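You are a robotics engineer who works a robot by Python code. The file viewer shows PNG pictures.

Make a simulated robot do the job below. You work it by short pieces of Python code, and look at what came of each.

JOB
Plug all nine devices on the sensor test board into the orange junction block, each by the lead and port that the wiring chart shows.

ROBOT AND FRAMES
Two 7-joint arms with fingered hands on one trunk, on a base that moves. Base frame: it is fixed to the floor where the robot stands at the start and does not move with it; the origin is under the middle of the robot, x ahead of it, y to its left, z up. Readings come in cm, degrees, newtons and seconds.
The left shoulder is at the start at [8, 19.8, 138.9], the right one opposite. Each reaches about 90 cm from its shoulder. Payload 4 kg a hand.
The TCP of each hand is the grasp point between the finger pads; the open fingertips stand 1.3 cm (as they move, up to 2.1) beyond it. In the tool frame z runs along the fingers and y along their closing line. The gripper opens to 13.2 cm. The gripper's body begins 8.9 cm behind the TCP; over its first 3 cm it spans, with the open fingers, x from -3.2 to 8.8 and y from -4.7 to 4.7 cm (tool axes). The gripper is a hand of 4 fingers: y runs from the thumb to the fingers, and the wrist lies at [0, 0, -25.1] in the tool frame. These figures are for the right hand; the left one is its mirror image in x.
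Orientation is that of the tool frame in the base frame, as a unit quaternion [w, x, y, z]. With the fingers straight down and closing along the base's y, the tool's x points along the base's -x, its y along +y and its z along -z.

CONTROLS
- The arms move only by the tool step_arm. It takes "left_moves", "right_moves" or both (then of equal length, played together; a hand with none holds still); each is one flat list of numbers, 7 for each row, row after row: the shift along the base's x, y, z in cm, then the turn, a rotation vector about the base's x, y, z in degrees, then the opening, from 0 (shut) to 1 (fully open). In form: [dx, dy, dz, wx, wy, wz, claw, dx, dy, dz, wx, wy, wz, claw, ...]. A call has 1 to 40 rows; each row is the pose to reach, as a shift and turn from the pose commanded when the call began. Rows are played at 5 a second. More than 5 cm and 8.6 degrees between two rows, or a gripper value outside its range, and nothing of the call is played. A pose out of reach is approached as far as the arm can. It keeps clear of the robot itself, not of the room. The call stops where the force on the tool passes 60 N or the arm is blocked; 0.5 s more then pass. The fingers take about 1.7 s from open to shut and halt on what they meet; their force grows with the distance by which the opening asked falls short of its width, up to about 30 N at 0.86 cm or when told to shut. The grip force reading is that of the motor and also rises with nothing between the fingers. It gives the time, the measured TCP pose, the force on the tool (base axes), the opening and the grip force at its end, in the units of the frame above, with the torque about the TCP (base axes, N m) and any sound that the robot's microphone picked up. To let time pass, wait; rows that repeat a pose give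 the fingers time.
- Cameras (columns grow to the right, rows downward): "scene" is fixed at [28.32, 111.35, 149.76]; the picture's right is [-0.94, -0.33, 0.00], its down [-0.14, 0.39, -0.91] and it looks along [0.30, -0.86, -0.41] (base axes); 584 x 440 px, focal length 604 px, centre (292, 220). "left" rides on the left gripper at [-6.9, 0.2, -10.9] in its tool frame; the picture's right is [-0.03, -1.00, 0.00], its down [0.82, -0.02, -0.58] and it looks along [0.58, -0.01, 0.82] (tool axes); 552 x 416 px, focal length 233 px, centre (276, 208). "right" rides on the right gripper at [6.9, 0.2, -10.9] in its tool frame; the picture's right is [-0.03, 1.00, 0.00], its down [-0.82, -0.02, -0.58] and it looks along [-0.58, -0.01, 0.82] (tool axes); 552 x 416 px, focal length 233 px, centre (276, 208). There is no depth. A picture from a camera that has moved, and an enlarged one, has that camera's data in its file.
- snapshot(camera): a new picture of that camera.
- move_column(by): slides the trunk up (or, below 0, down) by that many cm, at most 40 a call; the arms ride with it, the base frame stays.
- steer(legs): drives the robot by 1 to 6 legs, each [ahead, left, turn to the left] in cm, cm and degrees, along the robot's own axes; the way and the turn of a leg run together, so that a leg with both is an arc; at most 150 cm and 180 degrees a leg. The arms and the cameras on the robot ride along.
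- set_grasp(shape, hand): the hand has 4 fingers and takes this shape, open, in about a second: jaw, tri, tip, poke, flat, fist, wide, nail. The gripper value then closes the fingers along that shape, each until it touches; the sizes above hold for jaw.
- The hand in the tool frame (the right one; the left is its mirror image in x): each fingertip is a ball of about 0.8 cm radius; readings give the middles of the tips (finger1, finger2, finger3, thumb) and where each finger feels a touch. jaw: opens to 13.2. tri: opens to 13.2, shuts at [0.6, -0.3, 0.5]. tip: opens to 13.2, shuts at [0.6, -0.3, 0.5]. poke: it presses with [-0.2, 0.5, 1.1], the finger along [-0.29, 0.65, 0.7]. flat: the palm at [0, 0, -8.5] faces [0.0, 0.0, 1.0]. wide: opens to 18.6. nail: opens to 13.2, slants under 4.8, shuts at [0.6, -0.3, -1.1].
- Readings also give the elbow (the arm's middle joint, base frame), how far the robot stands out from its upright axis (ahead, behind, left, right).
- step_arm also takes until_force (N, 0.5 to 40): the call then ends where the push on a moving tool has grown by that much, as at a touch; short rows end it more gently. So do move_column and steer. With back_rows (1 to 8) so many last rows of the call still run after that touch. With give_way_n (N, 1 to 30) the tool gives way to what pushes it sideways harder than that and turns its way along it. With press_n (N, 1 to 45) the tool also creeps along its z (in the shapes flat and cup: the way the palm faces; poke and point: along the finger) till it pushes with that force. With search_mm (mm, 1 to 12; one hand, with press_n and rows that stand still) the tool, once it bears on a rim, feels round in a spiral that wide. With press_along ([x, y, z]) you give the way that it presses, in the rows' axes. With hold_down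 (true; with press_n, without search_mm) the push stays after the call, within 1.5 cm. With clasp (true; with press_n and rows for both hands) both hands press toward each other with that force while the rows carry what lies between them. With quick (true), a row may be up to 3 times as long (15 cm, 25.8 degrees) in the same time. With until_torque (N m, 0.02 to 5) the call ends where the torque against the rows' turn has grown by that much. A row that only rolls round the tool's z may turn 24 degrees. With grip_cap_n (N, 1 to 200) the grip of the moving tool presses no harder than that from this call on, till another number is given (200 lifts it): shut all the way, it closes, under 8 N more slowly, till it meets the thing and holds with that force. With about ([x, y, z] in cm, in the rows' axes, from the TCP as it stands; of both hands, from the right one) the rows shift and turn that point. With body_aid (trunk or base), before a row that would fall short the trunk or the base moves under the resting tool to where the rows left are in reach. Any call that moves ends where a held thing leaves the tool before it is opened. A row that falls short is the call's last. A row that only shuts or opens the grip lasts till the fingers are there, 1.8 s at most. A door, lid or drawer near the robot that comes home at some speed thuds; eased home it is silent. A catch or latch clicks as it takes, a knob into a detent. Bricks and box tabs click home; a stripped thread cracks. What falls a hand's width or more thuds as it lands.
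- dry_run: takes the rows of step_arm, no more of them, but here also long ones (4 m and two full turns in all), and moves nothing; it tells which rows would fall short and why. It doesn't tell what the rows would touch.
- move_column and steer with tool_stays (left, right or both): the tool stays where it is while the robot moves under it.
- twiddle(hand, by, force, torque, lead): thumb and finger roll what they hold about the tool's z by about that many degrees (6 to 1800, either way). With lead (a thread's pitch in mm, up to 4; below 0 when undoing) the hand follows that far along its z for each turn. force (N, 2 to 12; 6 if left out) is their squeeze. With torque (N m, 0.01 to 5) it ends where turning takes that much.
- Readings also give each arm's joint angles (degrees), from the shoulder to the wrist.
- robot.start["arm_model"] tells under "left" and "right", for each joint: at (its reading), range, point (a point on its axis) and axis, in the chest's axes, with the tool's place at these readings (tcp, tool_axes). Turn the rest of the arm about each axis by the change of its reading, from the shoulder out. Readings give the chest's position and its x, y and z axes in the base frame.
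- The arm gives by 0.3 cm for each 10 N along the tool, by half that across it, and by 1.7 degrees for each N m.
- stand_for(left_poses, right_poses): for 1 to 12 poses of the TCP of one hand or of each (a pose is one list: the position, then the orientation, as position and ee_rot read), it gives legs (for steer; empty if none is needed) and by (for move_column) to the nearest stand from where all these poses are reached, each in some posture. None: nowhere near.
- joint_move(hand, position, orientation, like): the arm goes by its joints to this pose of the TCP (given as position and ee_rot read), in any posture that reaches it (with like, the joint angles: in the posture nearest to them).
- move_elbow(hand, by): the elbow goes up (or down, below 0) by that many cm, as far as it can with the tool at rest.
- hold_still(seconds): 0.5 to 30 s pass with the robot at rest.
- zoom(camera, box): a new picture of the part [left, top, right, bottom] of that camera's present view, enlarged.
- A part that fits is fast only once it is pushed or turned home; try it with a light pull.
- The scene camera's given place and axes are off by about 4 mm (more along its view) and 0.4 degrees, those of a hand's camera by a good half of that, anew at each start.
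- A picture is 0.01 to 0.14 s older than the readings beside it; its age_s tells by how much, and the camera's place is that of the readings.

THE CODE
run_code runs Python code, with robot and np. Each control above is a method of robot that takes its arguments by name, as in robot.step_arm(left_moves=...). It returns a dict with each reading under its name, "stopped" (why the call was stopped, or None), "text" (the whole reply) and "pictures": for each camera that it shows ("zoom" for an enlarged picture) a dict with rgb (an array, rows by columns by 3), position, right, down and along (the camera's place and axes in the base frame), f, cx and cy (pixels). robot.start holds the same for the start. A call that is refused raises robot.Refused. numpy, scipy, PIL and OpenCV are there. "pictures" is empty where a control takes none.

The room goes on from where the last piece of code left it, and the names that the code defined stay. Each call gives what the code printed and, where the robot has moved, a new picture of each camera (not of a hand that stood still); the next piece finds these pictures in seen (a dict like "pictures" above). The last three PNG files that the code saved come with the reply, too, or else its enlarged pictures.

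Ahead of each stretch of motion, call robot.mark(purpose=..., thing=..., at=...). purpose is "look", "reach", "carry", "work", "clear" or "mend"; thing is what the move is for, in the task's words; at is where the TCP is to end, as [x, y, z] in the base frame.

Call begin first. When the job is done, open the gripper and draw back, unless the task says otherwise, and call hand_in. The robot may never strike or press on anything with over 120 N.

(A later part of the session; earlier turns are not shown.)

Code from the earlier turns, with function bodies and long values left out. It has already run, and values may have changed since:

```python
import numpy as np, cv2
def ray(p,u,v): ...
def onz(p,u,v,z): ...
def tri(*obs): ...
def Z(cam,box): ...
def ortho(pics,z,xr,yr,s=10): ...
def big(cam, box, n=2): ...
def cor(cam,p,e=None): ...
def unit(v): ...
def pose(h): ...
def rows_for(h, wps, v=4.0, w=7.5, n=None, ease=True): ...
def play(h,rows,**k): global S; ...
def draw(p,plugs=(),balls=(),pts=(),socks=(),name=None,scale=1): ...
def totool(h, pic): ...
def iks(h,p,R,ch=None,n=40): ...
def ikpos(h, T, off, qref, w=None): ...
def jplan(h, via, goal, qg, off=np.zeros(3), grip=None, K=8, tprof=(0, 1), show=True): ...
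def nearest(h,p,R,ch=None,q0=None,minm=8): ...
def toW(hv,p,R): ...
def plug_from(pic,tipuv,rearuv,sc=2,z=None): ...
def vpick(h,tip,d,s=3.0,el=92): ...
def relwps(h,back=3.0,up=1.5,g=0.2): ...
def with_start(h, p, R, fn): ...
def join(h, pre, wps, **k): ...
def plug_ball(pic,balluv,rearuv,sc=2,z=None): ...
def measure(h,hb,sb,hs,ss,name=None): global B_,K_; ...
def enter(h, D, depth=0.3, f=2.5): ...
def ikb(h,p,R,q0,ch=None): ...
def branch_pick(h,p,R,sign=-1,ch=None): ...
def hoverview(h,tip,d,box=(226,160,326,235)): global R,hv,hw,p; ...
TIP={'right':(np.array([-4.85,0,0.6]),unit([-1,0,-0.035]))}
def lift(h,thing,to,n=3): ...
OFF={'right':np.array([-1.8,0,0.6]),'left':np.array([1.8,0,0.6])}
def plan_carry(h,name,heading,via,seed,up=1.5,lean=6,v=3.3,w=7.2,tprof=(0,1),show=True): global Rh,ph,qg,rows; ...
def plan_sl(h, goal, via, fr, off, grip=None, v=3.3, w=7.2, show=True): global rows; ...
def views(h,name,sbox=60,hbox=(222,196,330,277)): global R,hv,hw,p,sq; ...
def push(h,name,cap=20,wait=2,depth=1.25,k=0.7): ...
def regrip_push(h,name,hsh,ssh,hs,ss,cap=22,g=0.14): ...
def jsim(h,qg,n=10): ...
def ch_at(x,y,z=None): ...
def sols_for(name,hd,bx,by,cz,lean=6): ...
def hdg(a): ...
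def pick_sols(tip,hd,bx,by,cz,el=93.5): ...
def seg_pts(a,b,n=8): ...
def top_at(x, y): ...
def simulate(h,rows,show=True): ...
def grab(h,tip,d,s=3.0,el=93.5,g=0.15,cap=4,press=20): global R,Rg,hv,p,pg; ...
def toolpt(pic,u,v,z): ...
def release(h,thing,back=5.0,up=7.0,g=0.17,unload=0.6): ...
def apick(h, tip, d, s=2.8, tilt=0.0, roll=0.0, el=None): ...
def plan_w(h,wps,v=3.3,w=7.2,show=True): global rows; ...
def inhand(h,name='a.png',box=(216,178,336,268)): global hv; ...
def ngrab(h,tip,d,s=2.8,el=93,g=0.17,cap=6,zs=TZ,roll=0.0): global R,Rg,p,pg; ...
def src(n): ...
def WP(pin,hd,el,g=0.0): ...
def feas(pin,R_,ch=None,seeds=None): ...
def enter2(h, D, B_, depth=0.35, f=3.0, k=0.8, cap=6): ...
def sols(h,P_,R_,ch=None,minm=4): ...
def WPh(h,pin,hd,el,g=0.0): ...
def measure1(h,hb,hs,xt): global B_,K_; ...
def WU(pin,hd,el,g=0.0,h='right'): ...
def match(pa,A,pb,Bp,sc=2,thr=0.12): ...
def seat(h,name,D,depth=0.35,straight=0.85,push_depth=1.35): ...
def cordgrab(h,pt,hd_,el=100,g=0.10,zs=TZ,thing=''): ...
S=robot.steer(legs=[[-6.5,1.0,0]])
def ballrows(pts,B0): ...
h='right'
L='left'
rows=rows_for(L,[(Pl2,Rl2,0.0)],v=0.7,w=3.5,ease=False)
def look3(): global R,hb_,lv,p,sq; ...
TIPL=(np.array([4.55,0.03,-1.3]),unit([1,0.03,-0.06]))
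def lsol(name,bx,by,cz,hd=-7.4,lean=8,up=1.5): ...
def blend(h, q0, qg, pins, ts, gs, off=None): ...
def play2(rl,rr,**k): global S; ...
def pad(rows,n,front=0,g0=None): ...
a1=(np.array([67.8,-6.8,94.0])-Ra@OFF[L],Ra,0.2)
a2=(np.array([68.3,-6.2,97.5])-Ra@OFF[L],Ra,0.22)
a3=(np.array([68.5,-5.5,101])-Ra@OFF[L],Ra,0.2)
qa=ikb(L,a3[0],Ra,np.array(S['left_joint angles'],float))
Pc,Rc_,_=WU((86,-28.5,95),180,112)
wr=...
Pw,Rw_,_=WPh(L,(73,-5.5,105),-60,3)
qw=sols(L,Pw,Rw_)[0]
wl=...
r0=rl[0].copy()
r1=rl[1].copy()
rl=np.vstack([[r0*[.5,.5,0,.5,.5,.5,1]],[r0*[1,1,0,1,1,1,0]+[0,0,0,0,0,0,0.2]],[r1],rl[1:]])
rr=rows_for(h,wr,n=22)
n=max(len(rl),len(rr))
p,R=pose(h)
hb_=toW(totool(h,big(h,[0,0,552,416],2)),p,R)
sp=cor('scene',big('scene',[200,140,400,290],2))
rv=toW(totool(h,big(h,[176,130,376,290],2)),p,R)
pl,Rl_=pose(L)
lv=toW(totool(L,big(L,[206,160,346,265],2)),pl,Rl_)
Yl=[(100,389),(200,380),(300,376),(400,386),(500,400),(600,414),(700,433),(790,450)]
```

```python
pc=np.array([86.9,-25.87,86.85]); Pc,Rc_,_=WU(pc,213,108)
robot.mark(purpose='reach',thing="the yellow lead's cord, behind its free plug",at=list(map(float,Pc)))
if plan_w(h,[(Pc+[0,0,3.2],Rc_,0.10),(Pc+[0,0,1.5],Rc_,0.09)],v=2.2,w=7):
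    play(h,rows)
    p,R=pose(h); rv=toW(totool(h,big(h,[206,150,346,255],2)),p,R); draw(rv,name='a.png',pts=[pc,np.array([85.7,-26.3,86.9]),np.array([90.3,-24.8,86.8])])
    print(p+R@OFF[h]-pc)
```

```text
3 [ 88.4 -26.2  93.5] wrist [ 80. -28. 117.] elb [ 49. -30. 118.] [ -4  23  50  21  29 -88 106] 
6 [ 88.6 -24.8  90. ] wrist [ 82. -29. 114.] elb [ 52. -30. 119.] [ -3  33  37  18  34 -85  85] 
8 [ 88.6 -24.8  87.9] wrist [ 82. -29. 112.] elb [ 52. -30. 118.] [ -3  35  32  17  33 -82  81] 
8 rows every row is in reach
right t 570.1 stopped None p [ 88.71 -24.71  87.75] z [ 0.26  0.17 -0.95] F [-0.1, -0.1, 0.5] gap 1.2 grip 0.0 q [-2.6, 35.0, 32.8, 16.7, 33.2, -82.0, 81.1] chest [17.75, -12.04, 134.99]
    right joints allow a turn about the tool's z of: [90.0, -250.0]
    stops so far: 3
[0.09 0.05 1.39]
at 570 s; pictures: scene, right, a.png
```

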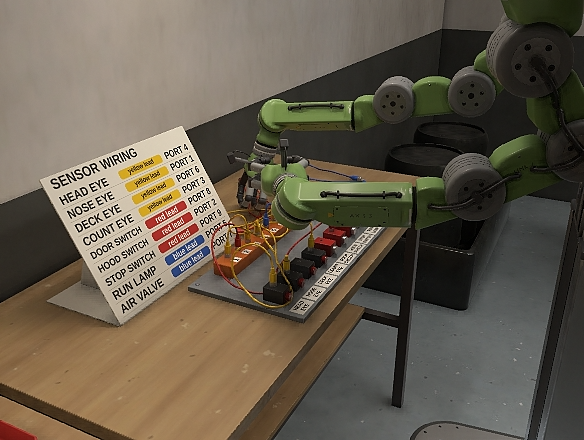

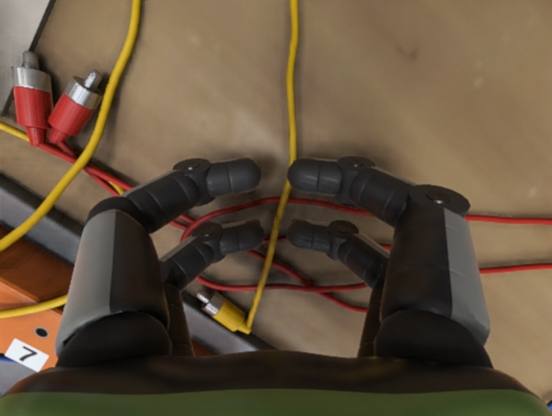

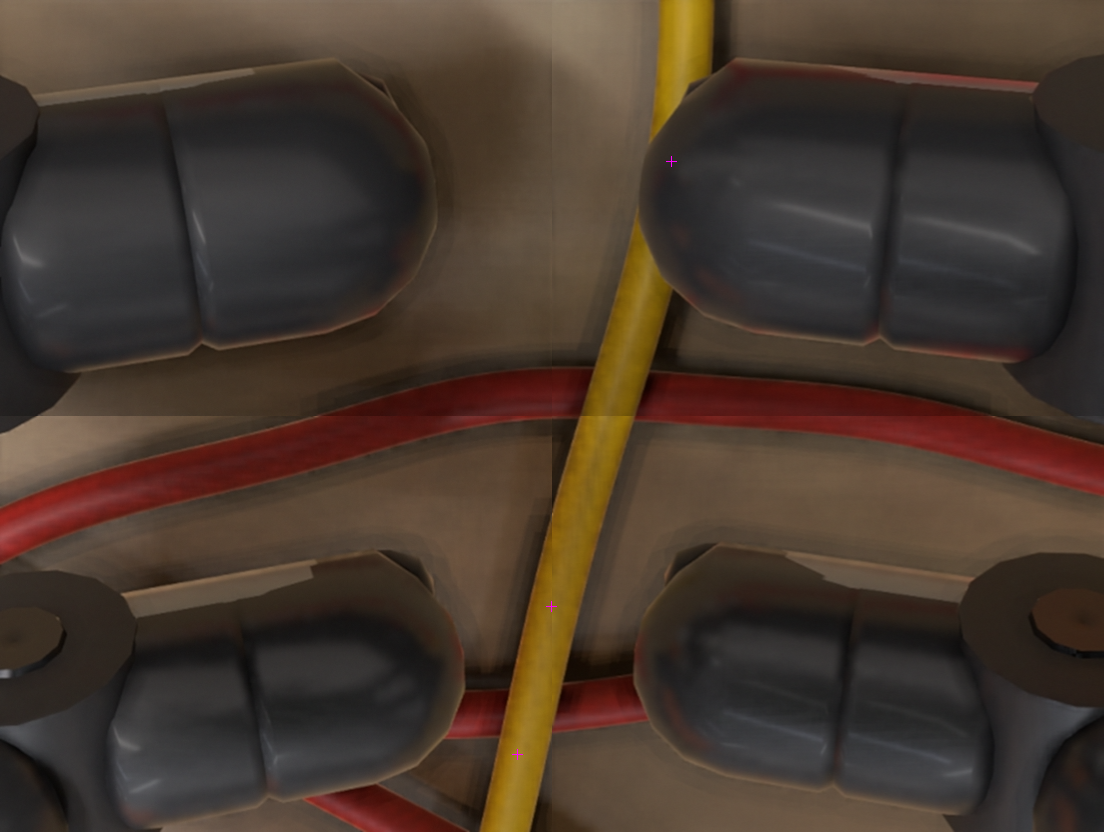

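```python
pc=np.array([87.0,-25.82,86.85]); Pc,Rc_,_=WU(pc,213,108)
rows=rows_for(h,[(Pc,Rc_,0.09)],v=0.7,ease=False); rows=np.vstack([rows]+[[np.r_[rows[-1][:6],0.0]]]*3)
play(h,rows,grip_cap_n=7); print(S[h+'_fingertips'])
robot.mark(purpose='carry',thing="the yellow lead's free plug, by its cord, to the left hand",at=[77.5,-13,118.])
play(h,[[-0.1,0,0.8,0,0,0,0],[-0.5,-0.1,1.8,0,0,0,0],[-1.2,-0.2,3.0,0,0,0,0]])
p,R=pose(h); rv=toW(totool(h,big(h,[166,140,386,340],2)),p,R); draw(rv,name='a.png')
```

```text
right t 572.4 stopped None p [ 88.68 -24.76  86.52] z [ 0.25  0.17 -0.95] F [0.8, -0.4, 1.7] gap 0.0 grip 7.2 q [-2.5, 36.8, 29.4, 16.3, 32.6, -79.6, 79.3] chest [17.72, -12.05, 134.99]
    right_touch: [-, [-2.33, 0.24, -0.26], -, -]
    right joints allow a turn about the tool's z of: [90.0, -250.0]
    stops so far: 3
[[1.77, 0.59, -1.07], [-1.8, 0.63, -0.96], [-1.74, -0.72, -1.02], [1.84, -0.51, -1.01]]
right t 573.6 stopped None p [ 87.66 -24.86  89.48] z [ 0.26  0.17 -0.95] F [-0.1, 0.1, -0.5] gap 0.0 grip 7.4 q [-2.4, 28.5, 41.7, 18.3, 35.1, -87.1, 83.0] chest [17.73, -12.04, 134.99]
    right joints allow a turn about the tool's z of: [90.0, -260.0]
    stops so far: 3
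at 574 s; pictures: scene, right, a.png
```

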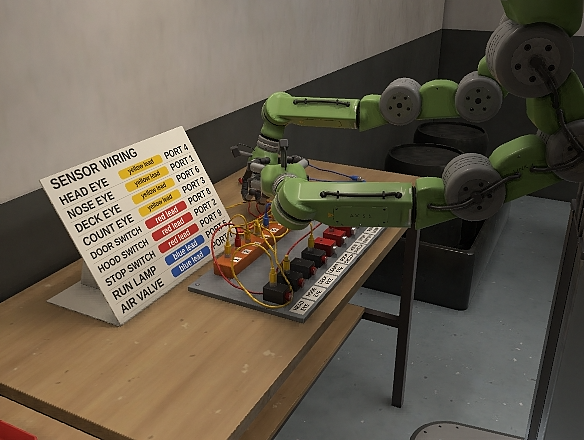

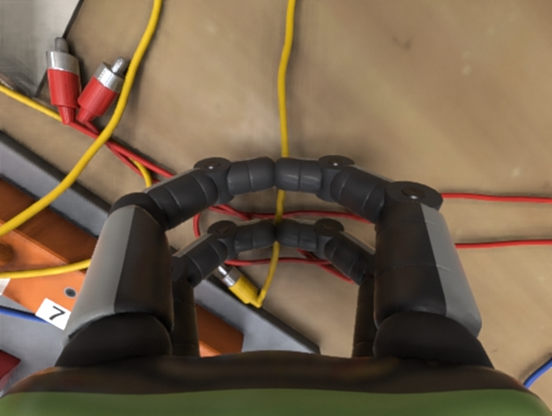

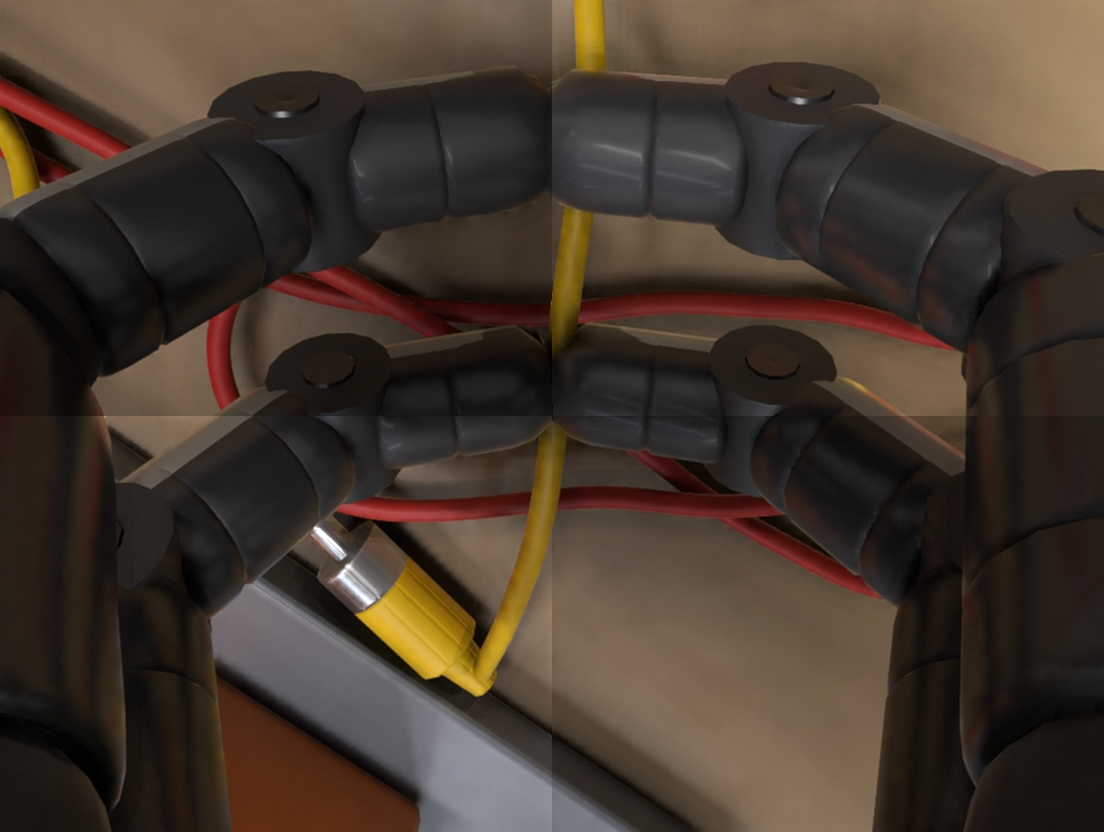

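```python
Ph,Rh,_=WPh(h,(78,-14,116),60,8); qh=sols(h,Ph,Rh)[0]; q0=np.array(S['right_joint angles'],float); print(q0,qh)
wr=blend(h,q0,qh,[(83.5,-26.3,93.5),(81.5,-26,97.5),(80.5,-25,101.5)],(0.08,0.2,0.33),(0,0,0))
if plan_w(h,wr,v=2.0,w=6):
    play(h,rows); print(S[h+'_fingertips'])
    pl,Rl_=pose(L); lv=toW(totool(L,big(L,[186,110,386,270],2)),pl,Rl_); draw(lv,name='b.png')
    p,R=pose(h); rv=toW(totool(h,big(h,[166,160,386,360],2)),p,R); draw(rv,name='a.png')
```

```text
[ -2.4  28.5  41.7  18.3  35.1 -87.1  83. ] [  3.93 -19.13  79.91  49.23  95.84 -81.34  48.4 ]
3 [ 85.4 -25.1  92.9] wrist [ 77. -31. 116.] elb [ 47. -31. 117.] [ -1  14  56  25  41 -92  83] 
6 [ 83.1 -24.7  98. ] wrist [ 72. -34. 119.] elb [ 41. -32. 115.] [  2  -3  70  37  50 -92  79] 
9 [ 82.1 -23.7 102. ] wrist [ 69. -35. 120.] elb [ 39. -33. 114.] [  4 -12  75  45  56 -90  75] 
9 rows every row is in reach
right t 578.0 stopped None p [ 81.97 -23.75 101.94] z [ 0.54  0.44 -0.72] F [-0.8, -0.1, -0.5] gap 0.0 grip 7.1 q [4.5, -12.7, 75.4, 45.1, 56.4, -89.5, 74.5] chest [17.65, -11.94, 134.93]
    right joints allow a turn about the tool's z of: [100.0, -260.0]
    stops so far: 3
[[1.77, 0.59, -1.07], [-1.8, 0.63, -0.96], [-1.74, -0.72, -1.02], [1.84, -0.51, -1.01]]
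at 579 s; pictures: scene, right, b.png, a.png
```

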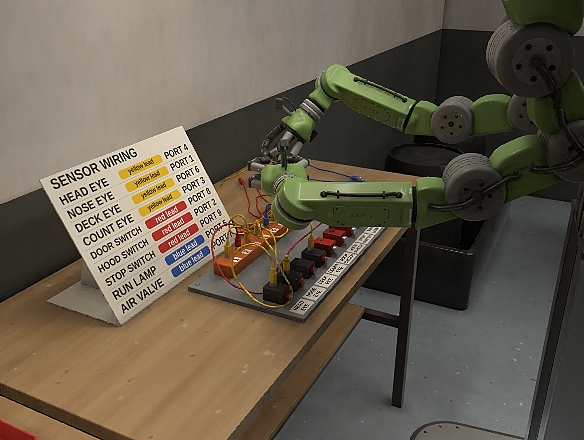

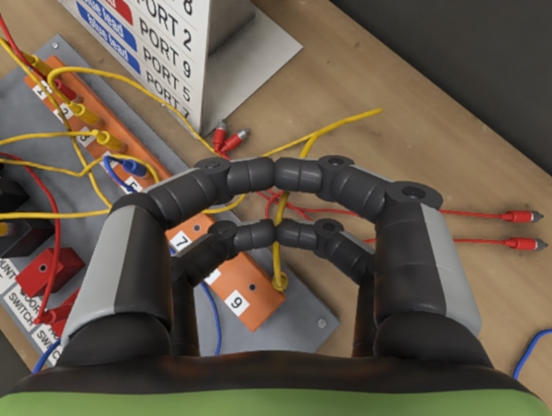

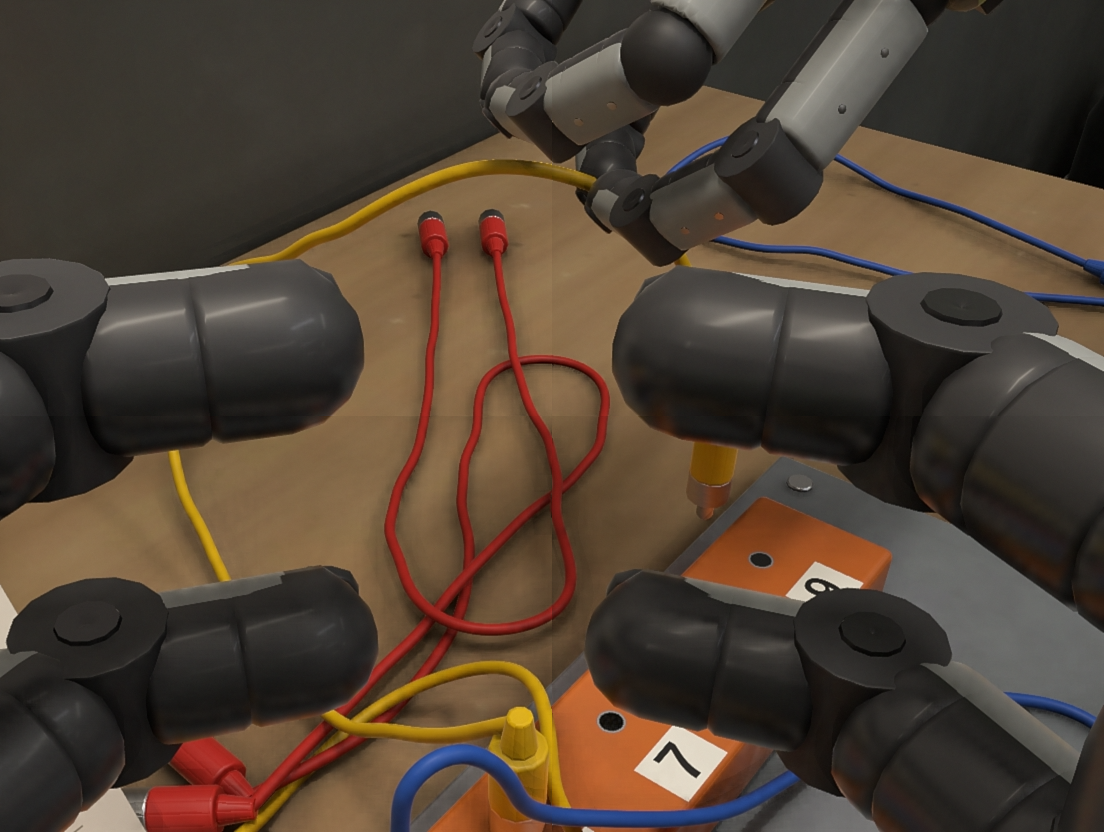

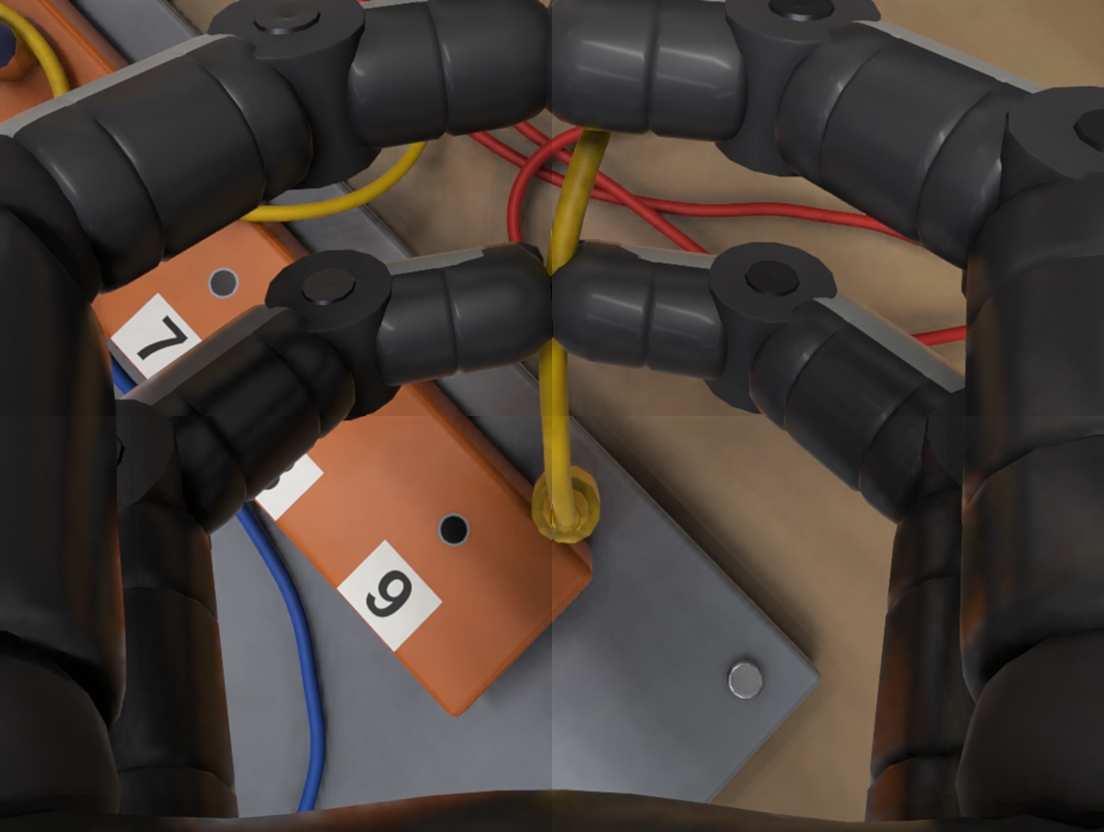

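```python
Bt,e=tri((lv,707,510),(rv,565,503)); pin=p+R@OFF[h]; print(Bt,e,'pinch',pin,'off',Bt-pin)
for hd,el in ((40,46),(50,35),(55,25)):
    P_,R_,_=WPh(h,(79,-12.5,113.5),hd,el); print(hd,el,[np.round(q).astype(int).tolist() for q in sols(h,P_,R_)][:1])
Ph,Rh,_=WPh(h,(79,-12.3,113.8),52,28); Pm,Rm,_=WPh(h,(80,-21,109),46,37)
print(plan_w(h,[(Pm,Rm,0),(Ph,Rh,0)],v=2.2,w=5))
```

```text
[ 77.21 -27.51  90.15] [0.22, 0.22] pinch [ 80.35 -25.03 101.48] off [ -3.15  -2.48 -11.33]
40 46 [[-12, -5, 80, 50, 51, -102, 99]]
50 35 [[-6, -10, 79, 53, 63, -94, 81]]
55 25 [[-2, -14, 78, 53, 74, -86, 67]]
3 [ 81.7 -22.  106.3] wrist [ 68. -35. 123.] elb [ 38. -33. 115.] [  4 -13  78  47  62 -92  74] 
6 [ 81.2 -18.5 110.8] wrist [ 67. -33. 125.] elb [ 38. -32. 115.] [  3 -14  81  49  67 -92  73] 
9 [ 80.5 -13.4 114. ] wrist [ 67. -30. 127.] elb [ 38. -31. 115.] [ -2 -15  82  51  68 -89  73] 
11 [ 80.1 -10.9 114.9] wrist [ 66. -28. 127.] elb [ 38. -31. 115.] [ -4 -15  81  52  68 -86  72] 
11 rows every row is in reach
True
at 581 s; pictures: scene
```

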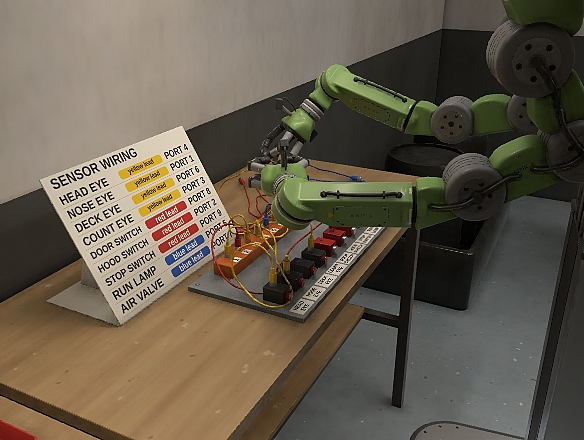

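```python
Ph,Rh,_=WPh(h,(79,-11.3,114.5),52,28)
if plan_w(h,[(Pm,Rm,0),(Ph,Rh,0)],v=2.0,w=5,show=False):
    play(h,rows); print(S[h+'_fingertips'])
    pl,Rl_=pose(L); lv=toW(totool(L,big(L,[186,110,386,270],2)),pl,Rl_); draw(lv,name='b.png')
    p,R=pose(h); rv=toW(totool(h,big(h,[166,190,386,390],2)),p,R); draw(rv,name='a.png')
    sp=cor('scene',big('scene',[200,100,360,250],2)); draw(sp,name='c.png')
```

```text
12 rows every row is in reach
right t 586.2 stopped None p [ 80.17  -9.92 115.62] z [ 0.54  0.7  -0.47] F [0.5, -0.4, -0.1] gap 0.0 grip 6.8 q [-5.8, -14.4, 82.3, 51.4, 66.9, -85.9, 73.4] chest [17.64, -11.89, 134.93]
    right joints allow a turn about the tool's z of: [100.0, -260.0]
    stops so far: 3
[[1.77, 0.59, -1.07], [-1.8, 0.63, -0.96], [-1.74, -0.72, -1.02], [1.84, -0.51, -1.01]]
at 588 s; pictures: scene, right, b.png, a.png, c.png
```

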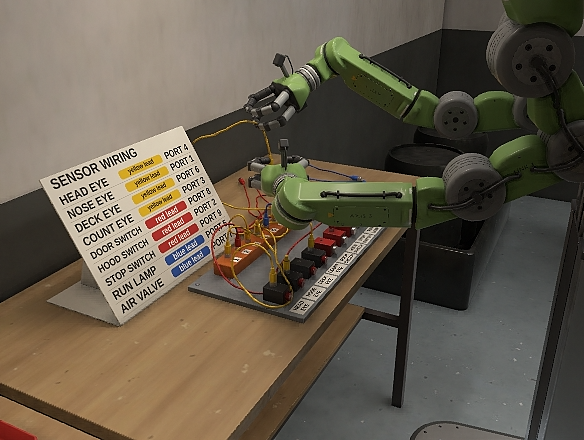

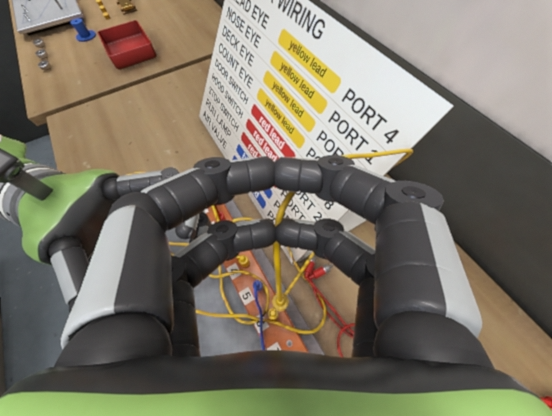

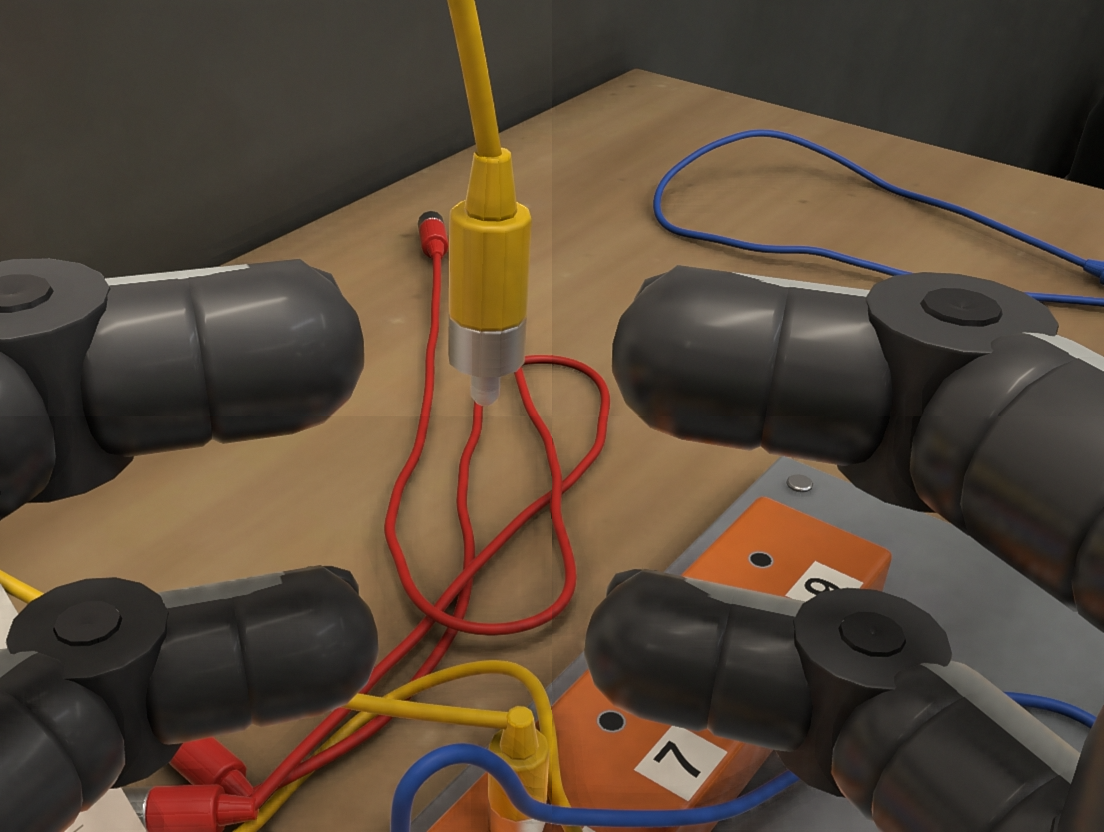

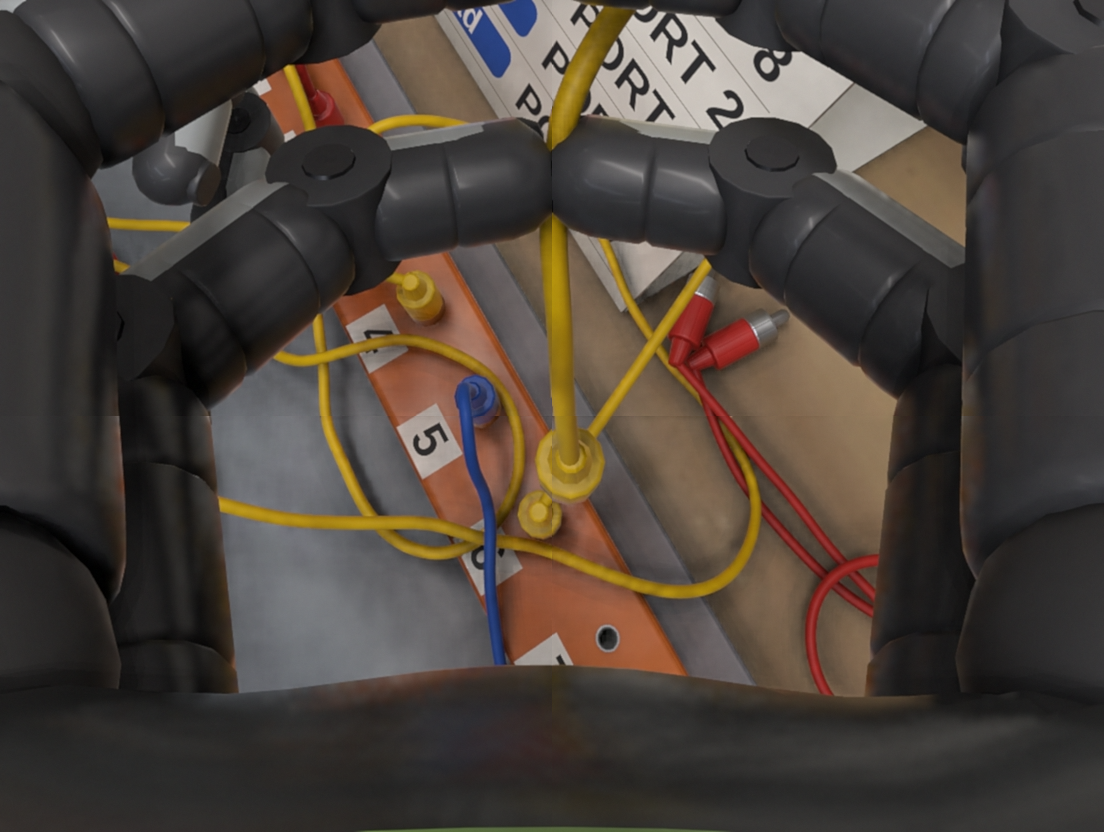

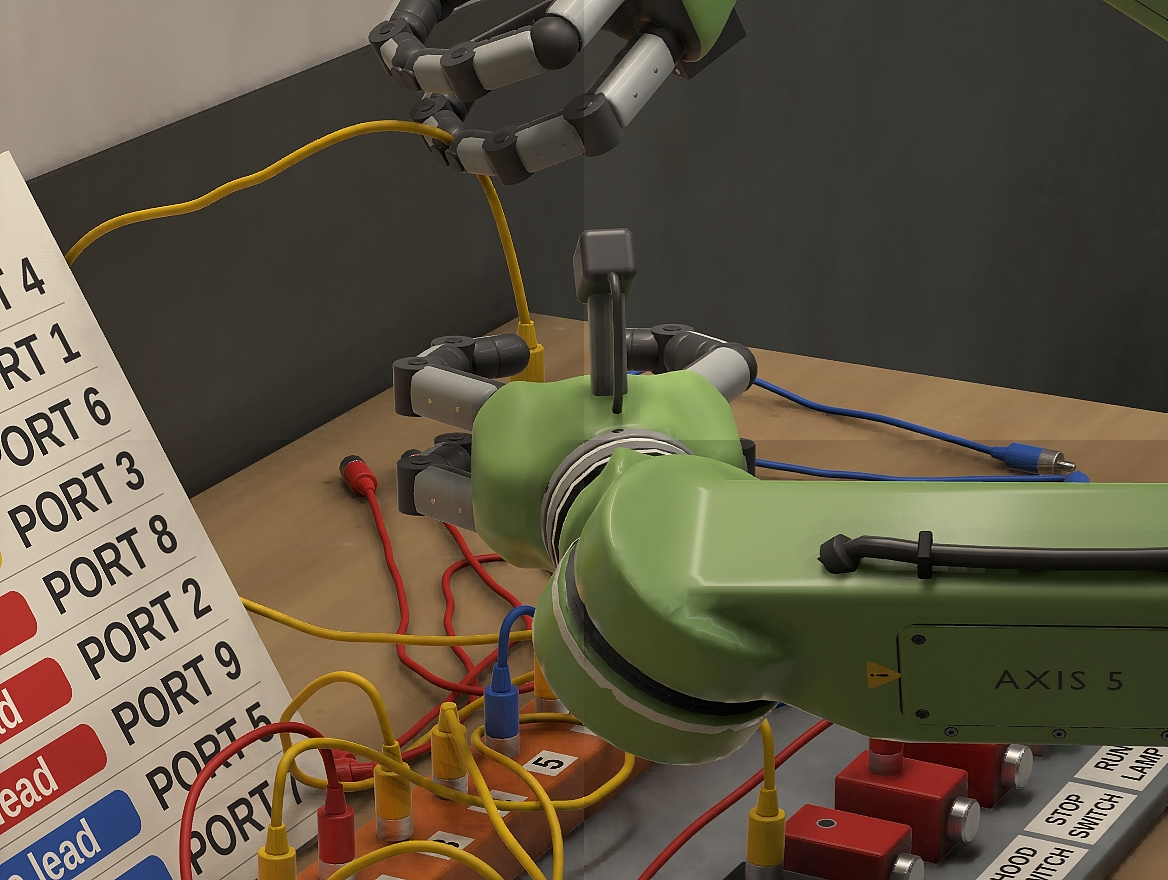

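```python
Tt,e=tri((lv,492,155),(rv,570,458),(sp,526,326)); print('top',Tt,e); Tt2,e=tri((lv,492,155),(rv,570,458)); print(Tt2,e)
Bt,e=tri((lv,485,389),(rv,571,468)); print('ball',Bt,e,np.linalg.norm(Bt-Tt2))
# width check of range from the left camera: barrel 1.44 wide
o,dv=ray(lv,490,260); print('range',lv['f']*1.44/79,(Bt+[0,0,2.5]-lv['position'])@lv['along'])
dpl=unit(Bt-Tt2); print(dpl)
```

```text
top [ 77.55 -13.61 106.73] [0.12, 0.01, 0.12]
[ 77.61 -13.6  106.73] [0.06, 0.06]
ball [ 77.69 -13.5  102.27] [0.0, 0.0] 4.470006475246371
range 22.061164556962023 20.852939667764957
[ 0.02  0.02 -1.  ]
at 588 s; pictures: none, as the robot has not moved
```

```python
pinL=np.array([77.64,-13.55,104.85]); PL,RL,_=WPh(L,pinL,-60,7)
robot.mark(purpose='reach',thing='hanging yellow plug for DECK EYE',at=list(map(float,PL)))
if plan_w(L,[(PL,RL,0.19)],v=1.8,w=5,show=False):
    play(L,rows)
    pl,Rl_=pose(L); lvt=totool(L,Z(L,[218,185,334,272])); draw(lvt,plugs=[TIPL],name='b.png',scale=2); lv=toW(lvt,pl,Rl_)
    p,R=pose(h); rv=toW(totool(h,Z(h,[236,270,326,338])),p,R); draw(rv,name='a.png',scale=2,pts=list(pl+(Rl_@np.array(S['left_fingertips']).T).T))
```

```text
7 rows every row is in reach
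left t 590.4 stopped None p [ 78.35 -14.63 106.4 ] z [ 0.5  -0.86 -0.12] F [0.3, -0.6, 0.4] gap 2.49 grip 0.1 q [-1.4, -22.2, 79.5, 32.4, 101.0, -68.8, 22.7] chest [17.68, -11.94, 134.93]
    left joints allow a turn about the tool's z of: [210.0, -160.0]
    stops so far: 3
at 591 s; pictures: scene, left, b.png, a.png
```

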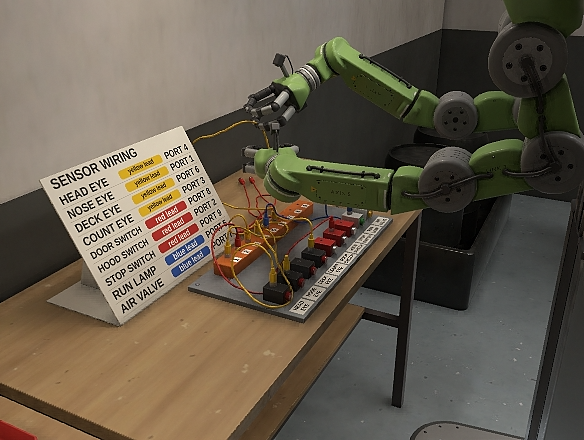

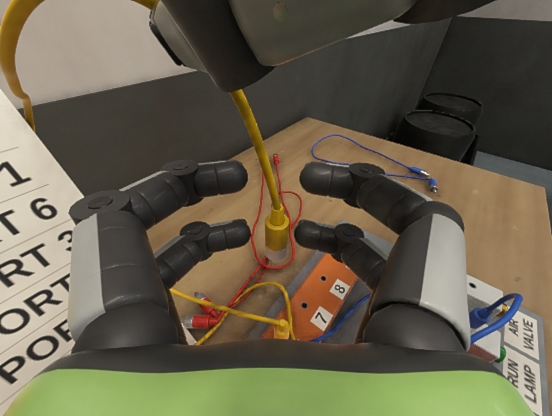

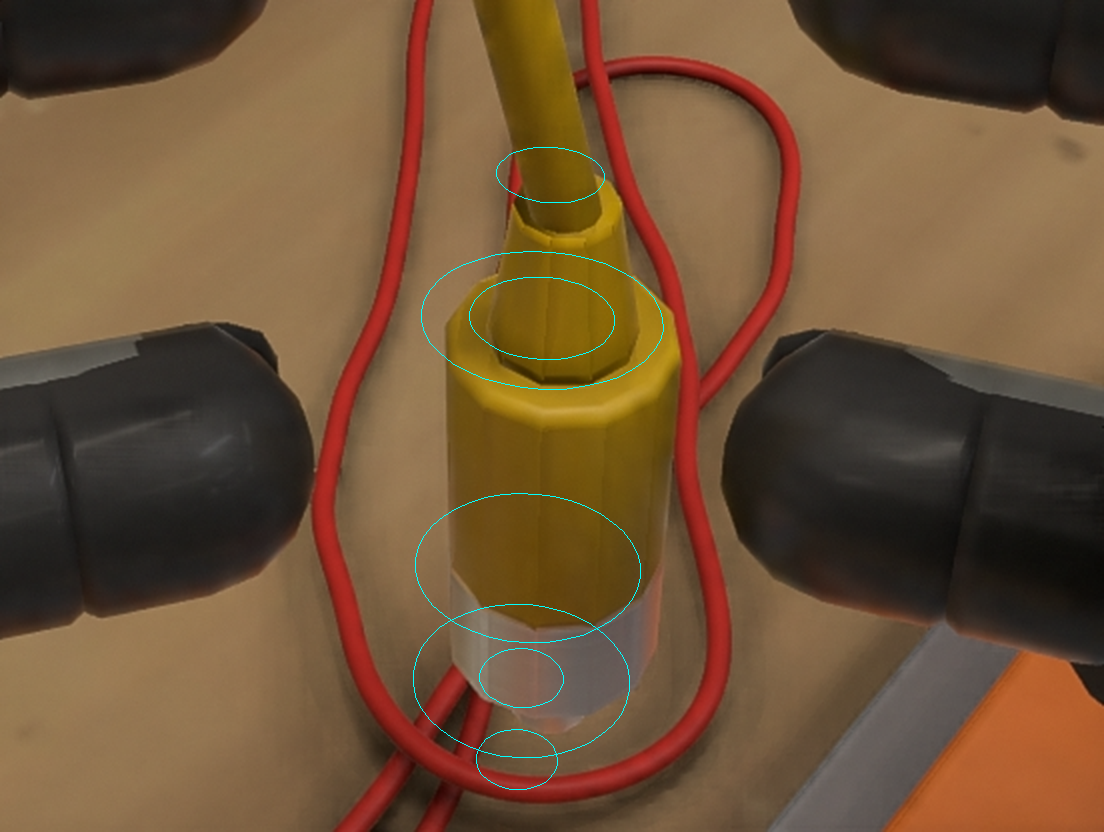

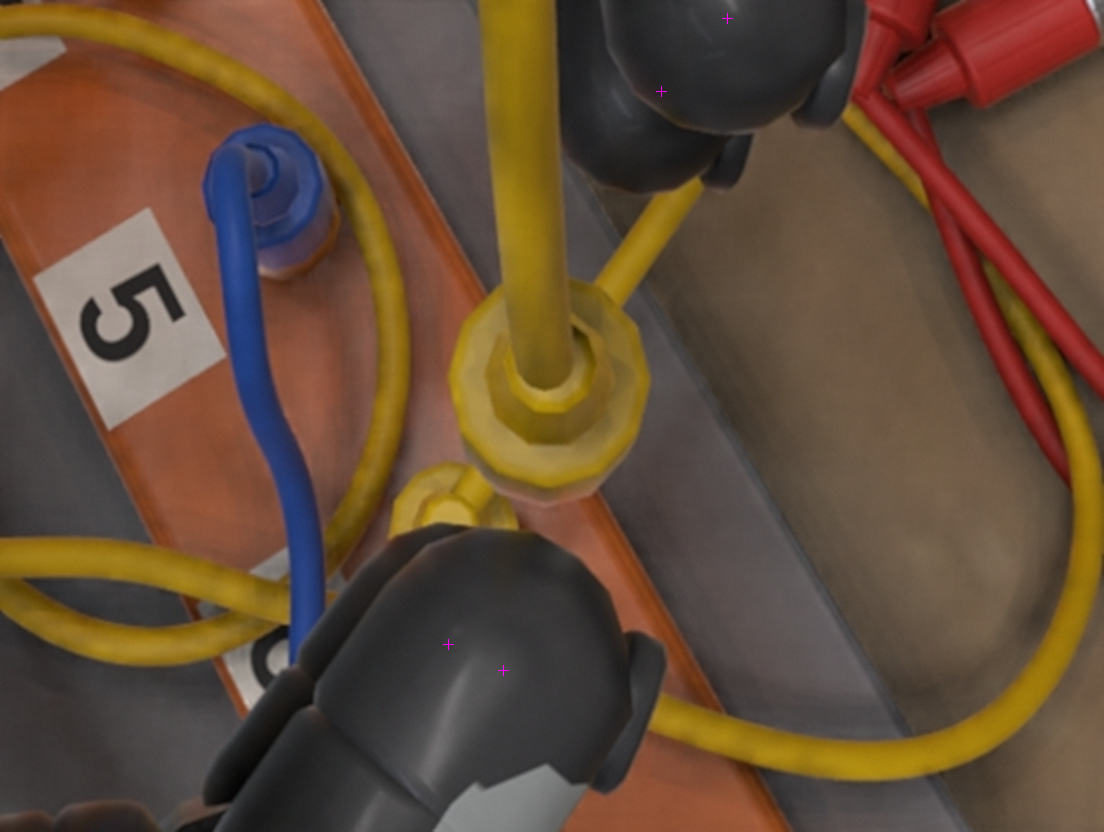

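```python
print(S['left_fingertips'])
c_=np.array([-0.87,-0.5,0])*0.2
play(L,[[*c_,0,0,0,0.15],[*c_,0,0,0,0.10]]+[[*c_,0,0,0,0.0]]*3,grip_cap_n=6); print(S['left_fingertips'])
pl,Rl_=pose(L); lvt=totool(L,Z(L,[218,185,334,272])); draw(lvt,plugs=[TIPL],name='b.png',scale=2); lv=toW(lvt,pl,Rl_)
p,R=pose(h); rv=toW(totool(h,Z(h,[236,270,326,338])),p,R); draw(rv,name='a.png',scale=2,pts=list(pl+(Rl_@np.array(S['left_fingertips']).T).T))
```

```text
[[-1.82, 1.99, -1.13], [1.76, 2.07, -1.03], [1.73, -1.97, -1.15], [-1.82, -1.98, -1.12]]
left t 595.9 stopped None p [ 78.23 -14.72 106.56] z [ 0.5  -0.86 -0.12] F [0.2, 1.0, 2.0] gap 0.61 grip 5.5 q [-1.5, -22.8, 79.8, 32.7, 100.9, -68.7, 22.8] chest [17.69, -11.94, 134.93]
    left_touch: [-, [1.83, 0.65, -0.96], [1.82, -0.76, -0.97], -]
    left joints allow a turn about the tool's z of: [210.0, -160.0]
    stops so far: 3
[[-1.8, 0.76, -1.35], [1.81, 1.26, -1.06], [1.81, -1.26, -1.09], [-1.87, -0.93, -1.32]]
at 597 s; pictures: scene, left, b.png, a.png
```

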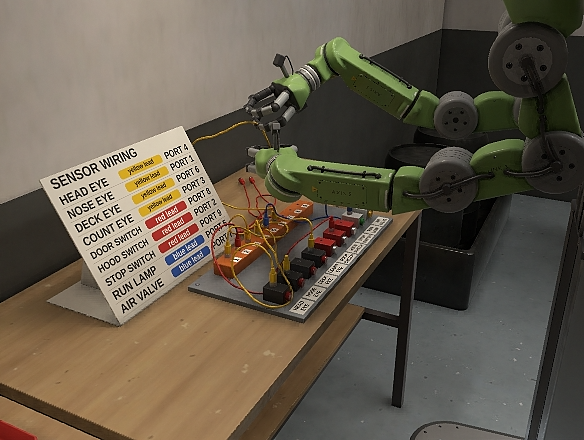

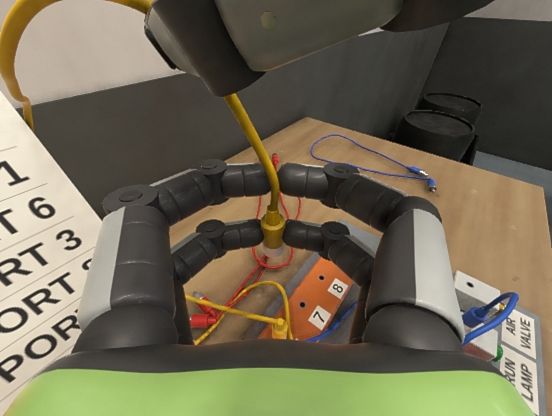

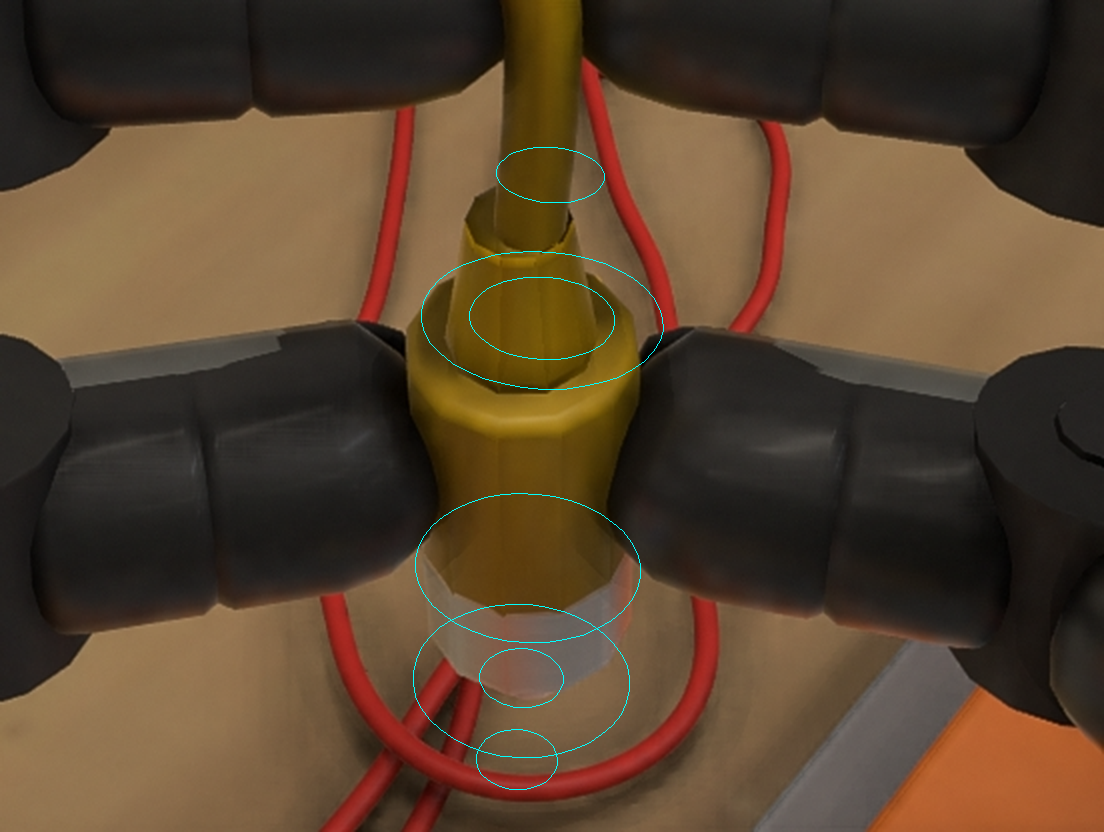

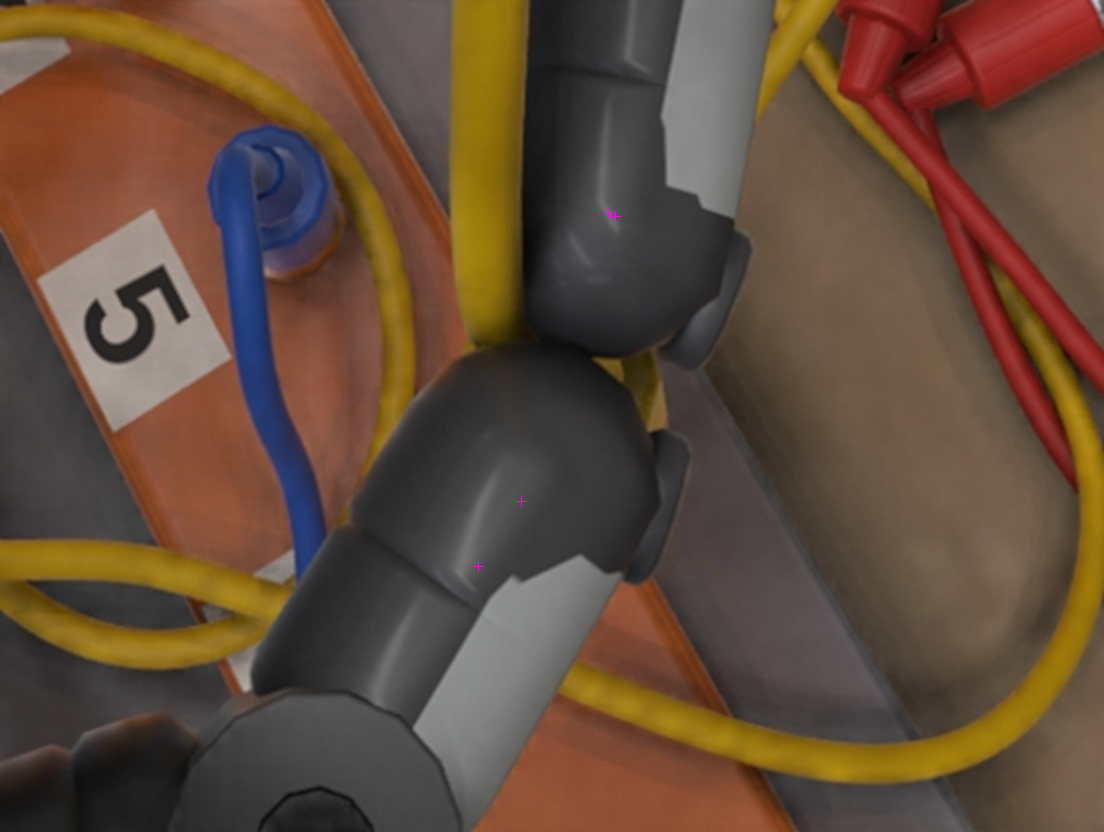

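```python
o,dv=ray(lvt,525/2,668/2); bt=o+dv*(4.35-o[0])/dv[0]; o,dv=ray(lvt,520/2,222/2); tt=o+dv*(-0.05-o[0])/dv[0]; print(bt,tt)
dl=unit(bt-tt); TIP[L]=(bt+dl*0.27,dl); print(TIP[L],np.degrees(np.arcsin(dl[2])))
tb,db=plug_ball(sp,(1070,466),(992,452),sc=1)
print(onz(sp,1075,478,86.5),onz(sp,950,477,86.2),onz(sp,850,475,86.2),onz(sp,900,428,86.2))
shift=np.array([-7.6,-23,0])
Pb,Rb,_=WU(np.array([tb[0]+3,tb[1],98])-shift,175,97); qb=sols(h,Pb,Rb)[0]; q0=np.array(S['right_joint angles'],float); print(q0,qb)
p,R=pose(h); pin=p+R@OFF[h]
wr=[(p-R[:,2]*0.3,R,0.12),(p-R[:,2]*2.5,R,0.15)]+blend(h,q0,qb,[(75.5,-18,116),(75,-26,112),(75.5,-33,105)],(0.2,0.5,0.78),(0.15,0.15,0.15))+[(Pb,Rb,0.15)]
print(plan_w(h,wr,v=3.3,w=7))
```

```text
[ 4.35 -0.02 -0.41] [-0.05  0.05 -1.23]
(array([ 4.62, -0.03, -0.36]), array([ 0.98, -0.02,  0.18])) 10.657202036804895
len 4.67 tip [ 65.15 -59.59  86.67] heading 170.6
[ 64.91 -58.42  86.5 ] [ 71.21 -57.18  86.2 ] [ 76.17 -55.72  86.2 ] [ 75.74 -63.68  86.2 ]
[ -5.8 -14.6  82.2  51.5  67.  -85.8  73.3] [   5.81    6.22   69.92   28.72   41.66 -121.05  130.81]
3 [ 77.8 -13.6 116.8] wrist [ 63. -30. 129.] elb [ 36. -31. 116.] [ -3 -23  89  57  66 -91  79] 
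6 [ 76.9 -22.1 114.7] wrist [ 61. -33. 131.] elb [ 34. -32. 116.] [   2  -28   93   61   58 -100   96] 
9 [ 77.1 -28.8 109.3] wrist [ 64. -35. 130.] elb [ 36. -32. 117.] [   5  -22   93   50   52 -109  109] 
12 [ 77.6 -33.9 102.9] wrist [ 70. -36. 127.] elb [ 40. -33. 119.] [   6   -8   86   33   46 -116  121] 
15 [ 77.7 -36.8  97.1] wrist [ 75. -36. 122.] elb [ 44. -33. 119.] [   6    6   75   22   40 -117  129] 
15 rows every row is in reach
True
at 599 s; pictures: scene
```

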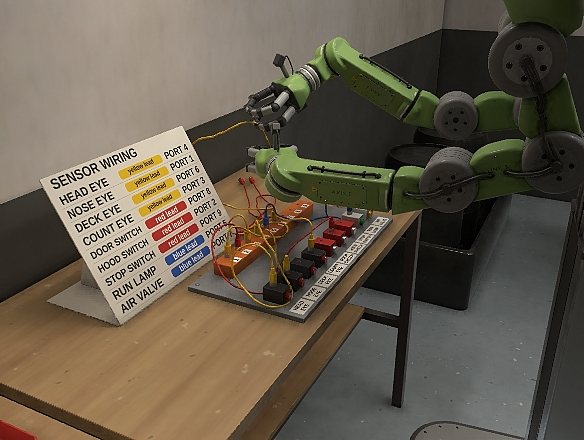

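```python
rr=np.vstack([[[0,0,0,0,0,0,0.13]],rows]); rr[1:3,6]=np.maximum(rr[1:3,6],0.14)
robot.mark(purpose='clear',thing="the yellow lead's cord, handed to the left hand",at=list(map(float,Pb)))
play(h,rr)
print(S.get('left_fingertips'))
pl,Rl_=pose(L); lvt=totool(L,Z(L,[218,185,334,272])); draw(lvt,plugs=[TIP[L]],name='b.png',scale=2)
sp=cor('scene',big('scene',[200,130,380,280],2)); draw(sp,name='c.png')
print([l for l in S['text'].split('\n') if l.startswith('robot x')])
```

```text
right t 603.0 stopped None p [ 77.76 -36.76  97.3 ] z [ 0.12 -0.01 -0.99] F [-0.5, -0.3, -0.6] gap 1.94 grip 0.1 q [5.6, 5.2, 78.2, 18.0, 38.9, -116.1, 128.2] chest [17.94, -11.96, 135.12]
    left_touch: [-, [1.74, 0.73, -0.94], [1.74, -0.7, -1.01], -]
    right joints allow a turn about the tool's z of: [40.0, -320.0]
    stops so far: 3
[[-1.8, 0.76, -1.35], [1.81, 1.26, -1.06], [1.81, -1.26, -1.09], [-1.87, -0.93, -1.32]]
['robot x, y, heading: [17.18, -11.96, 0.2]']
at 603 s; pictures: scene, right, b.png, c.png
```

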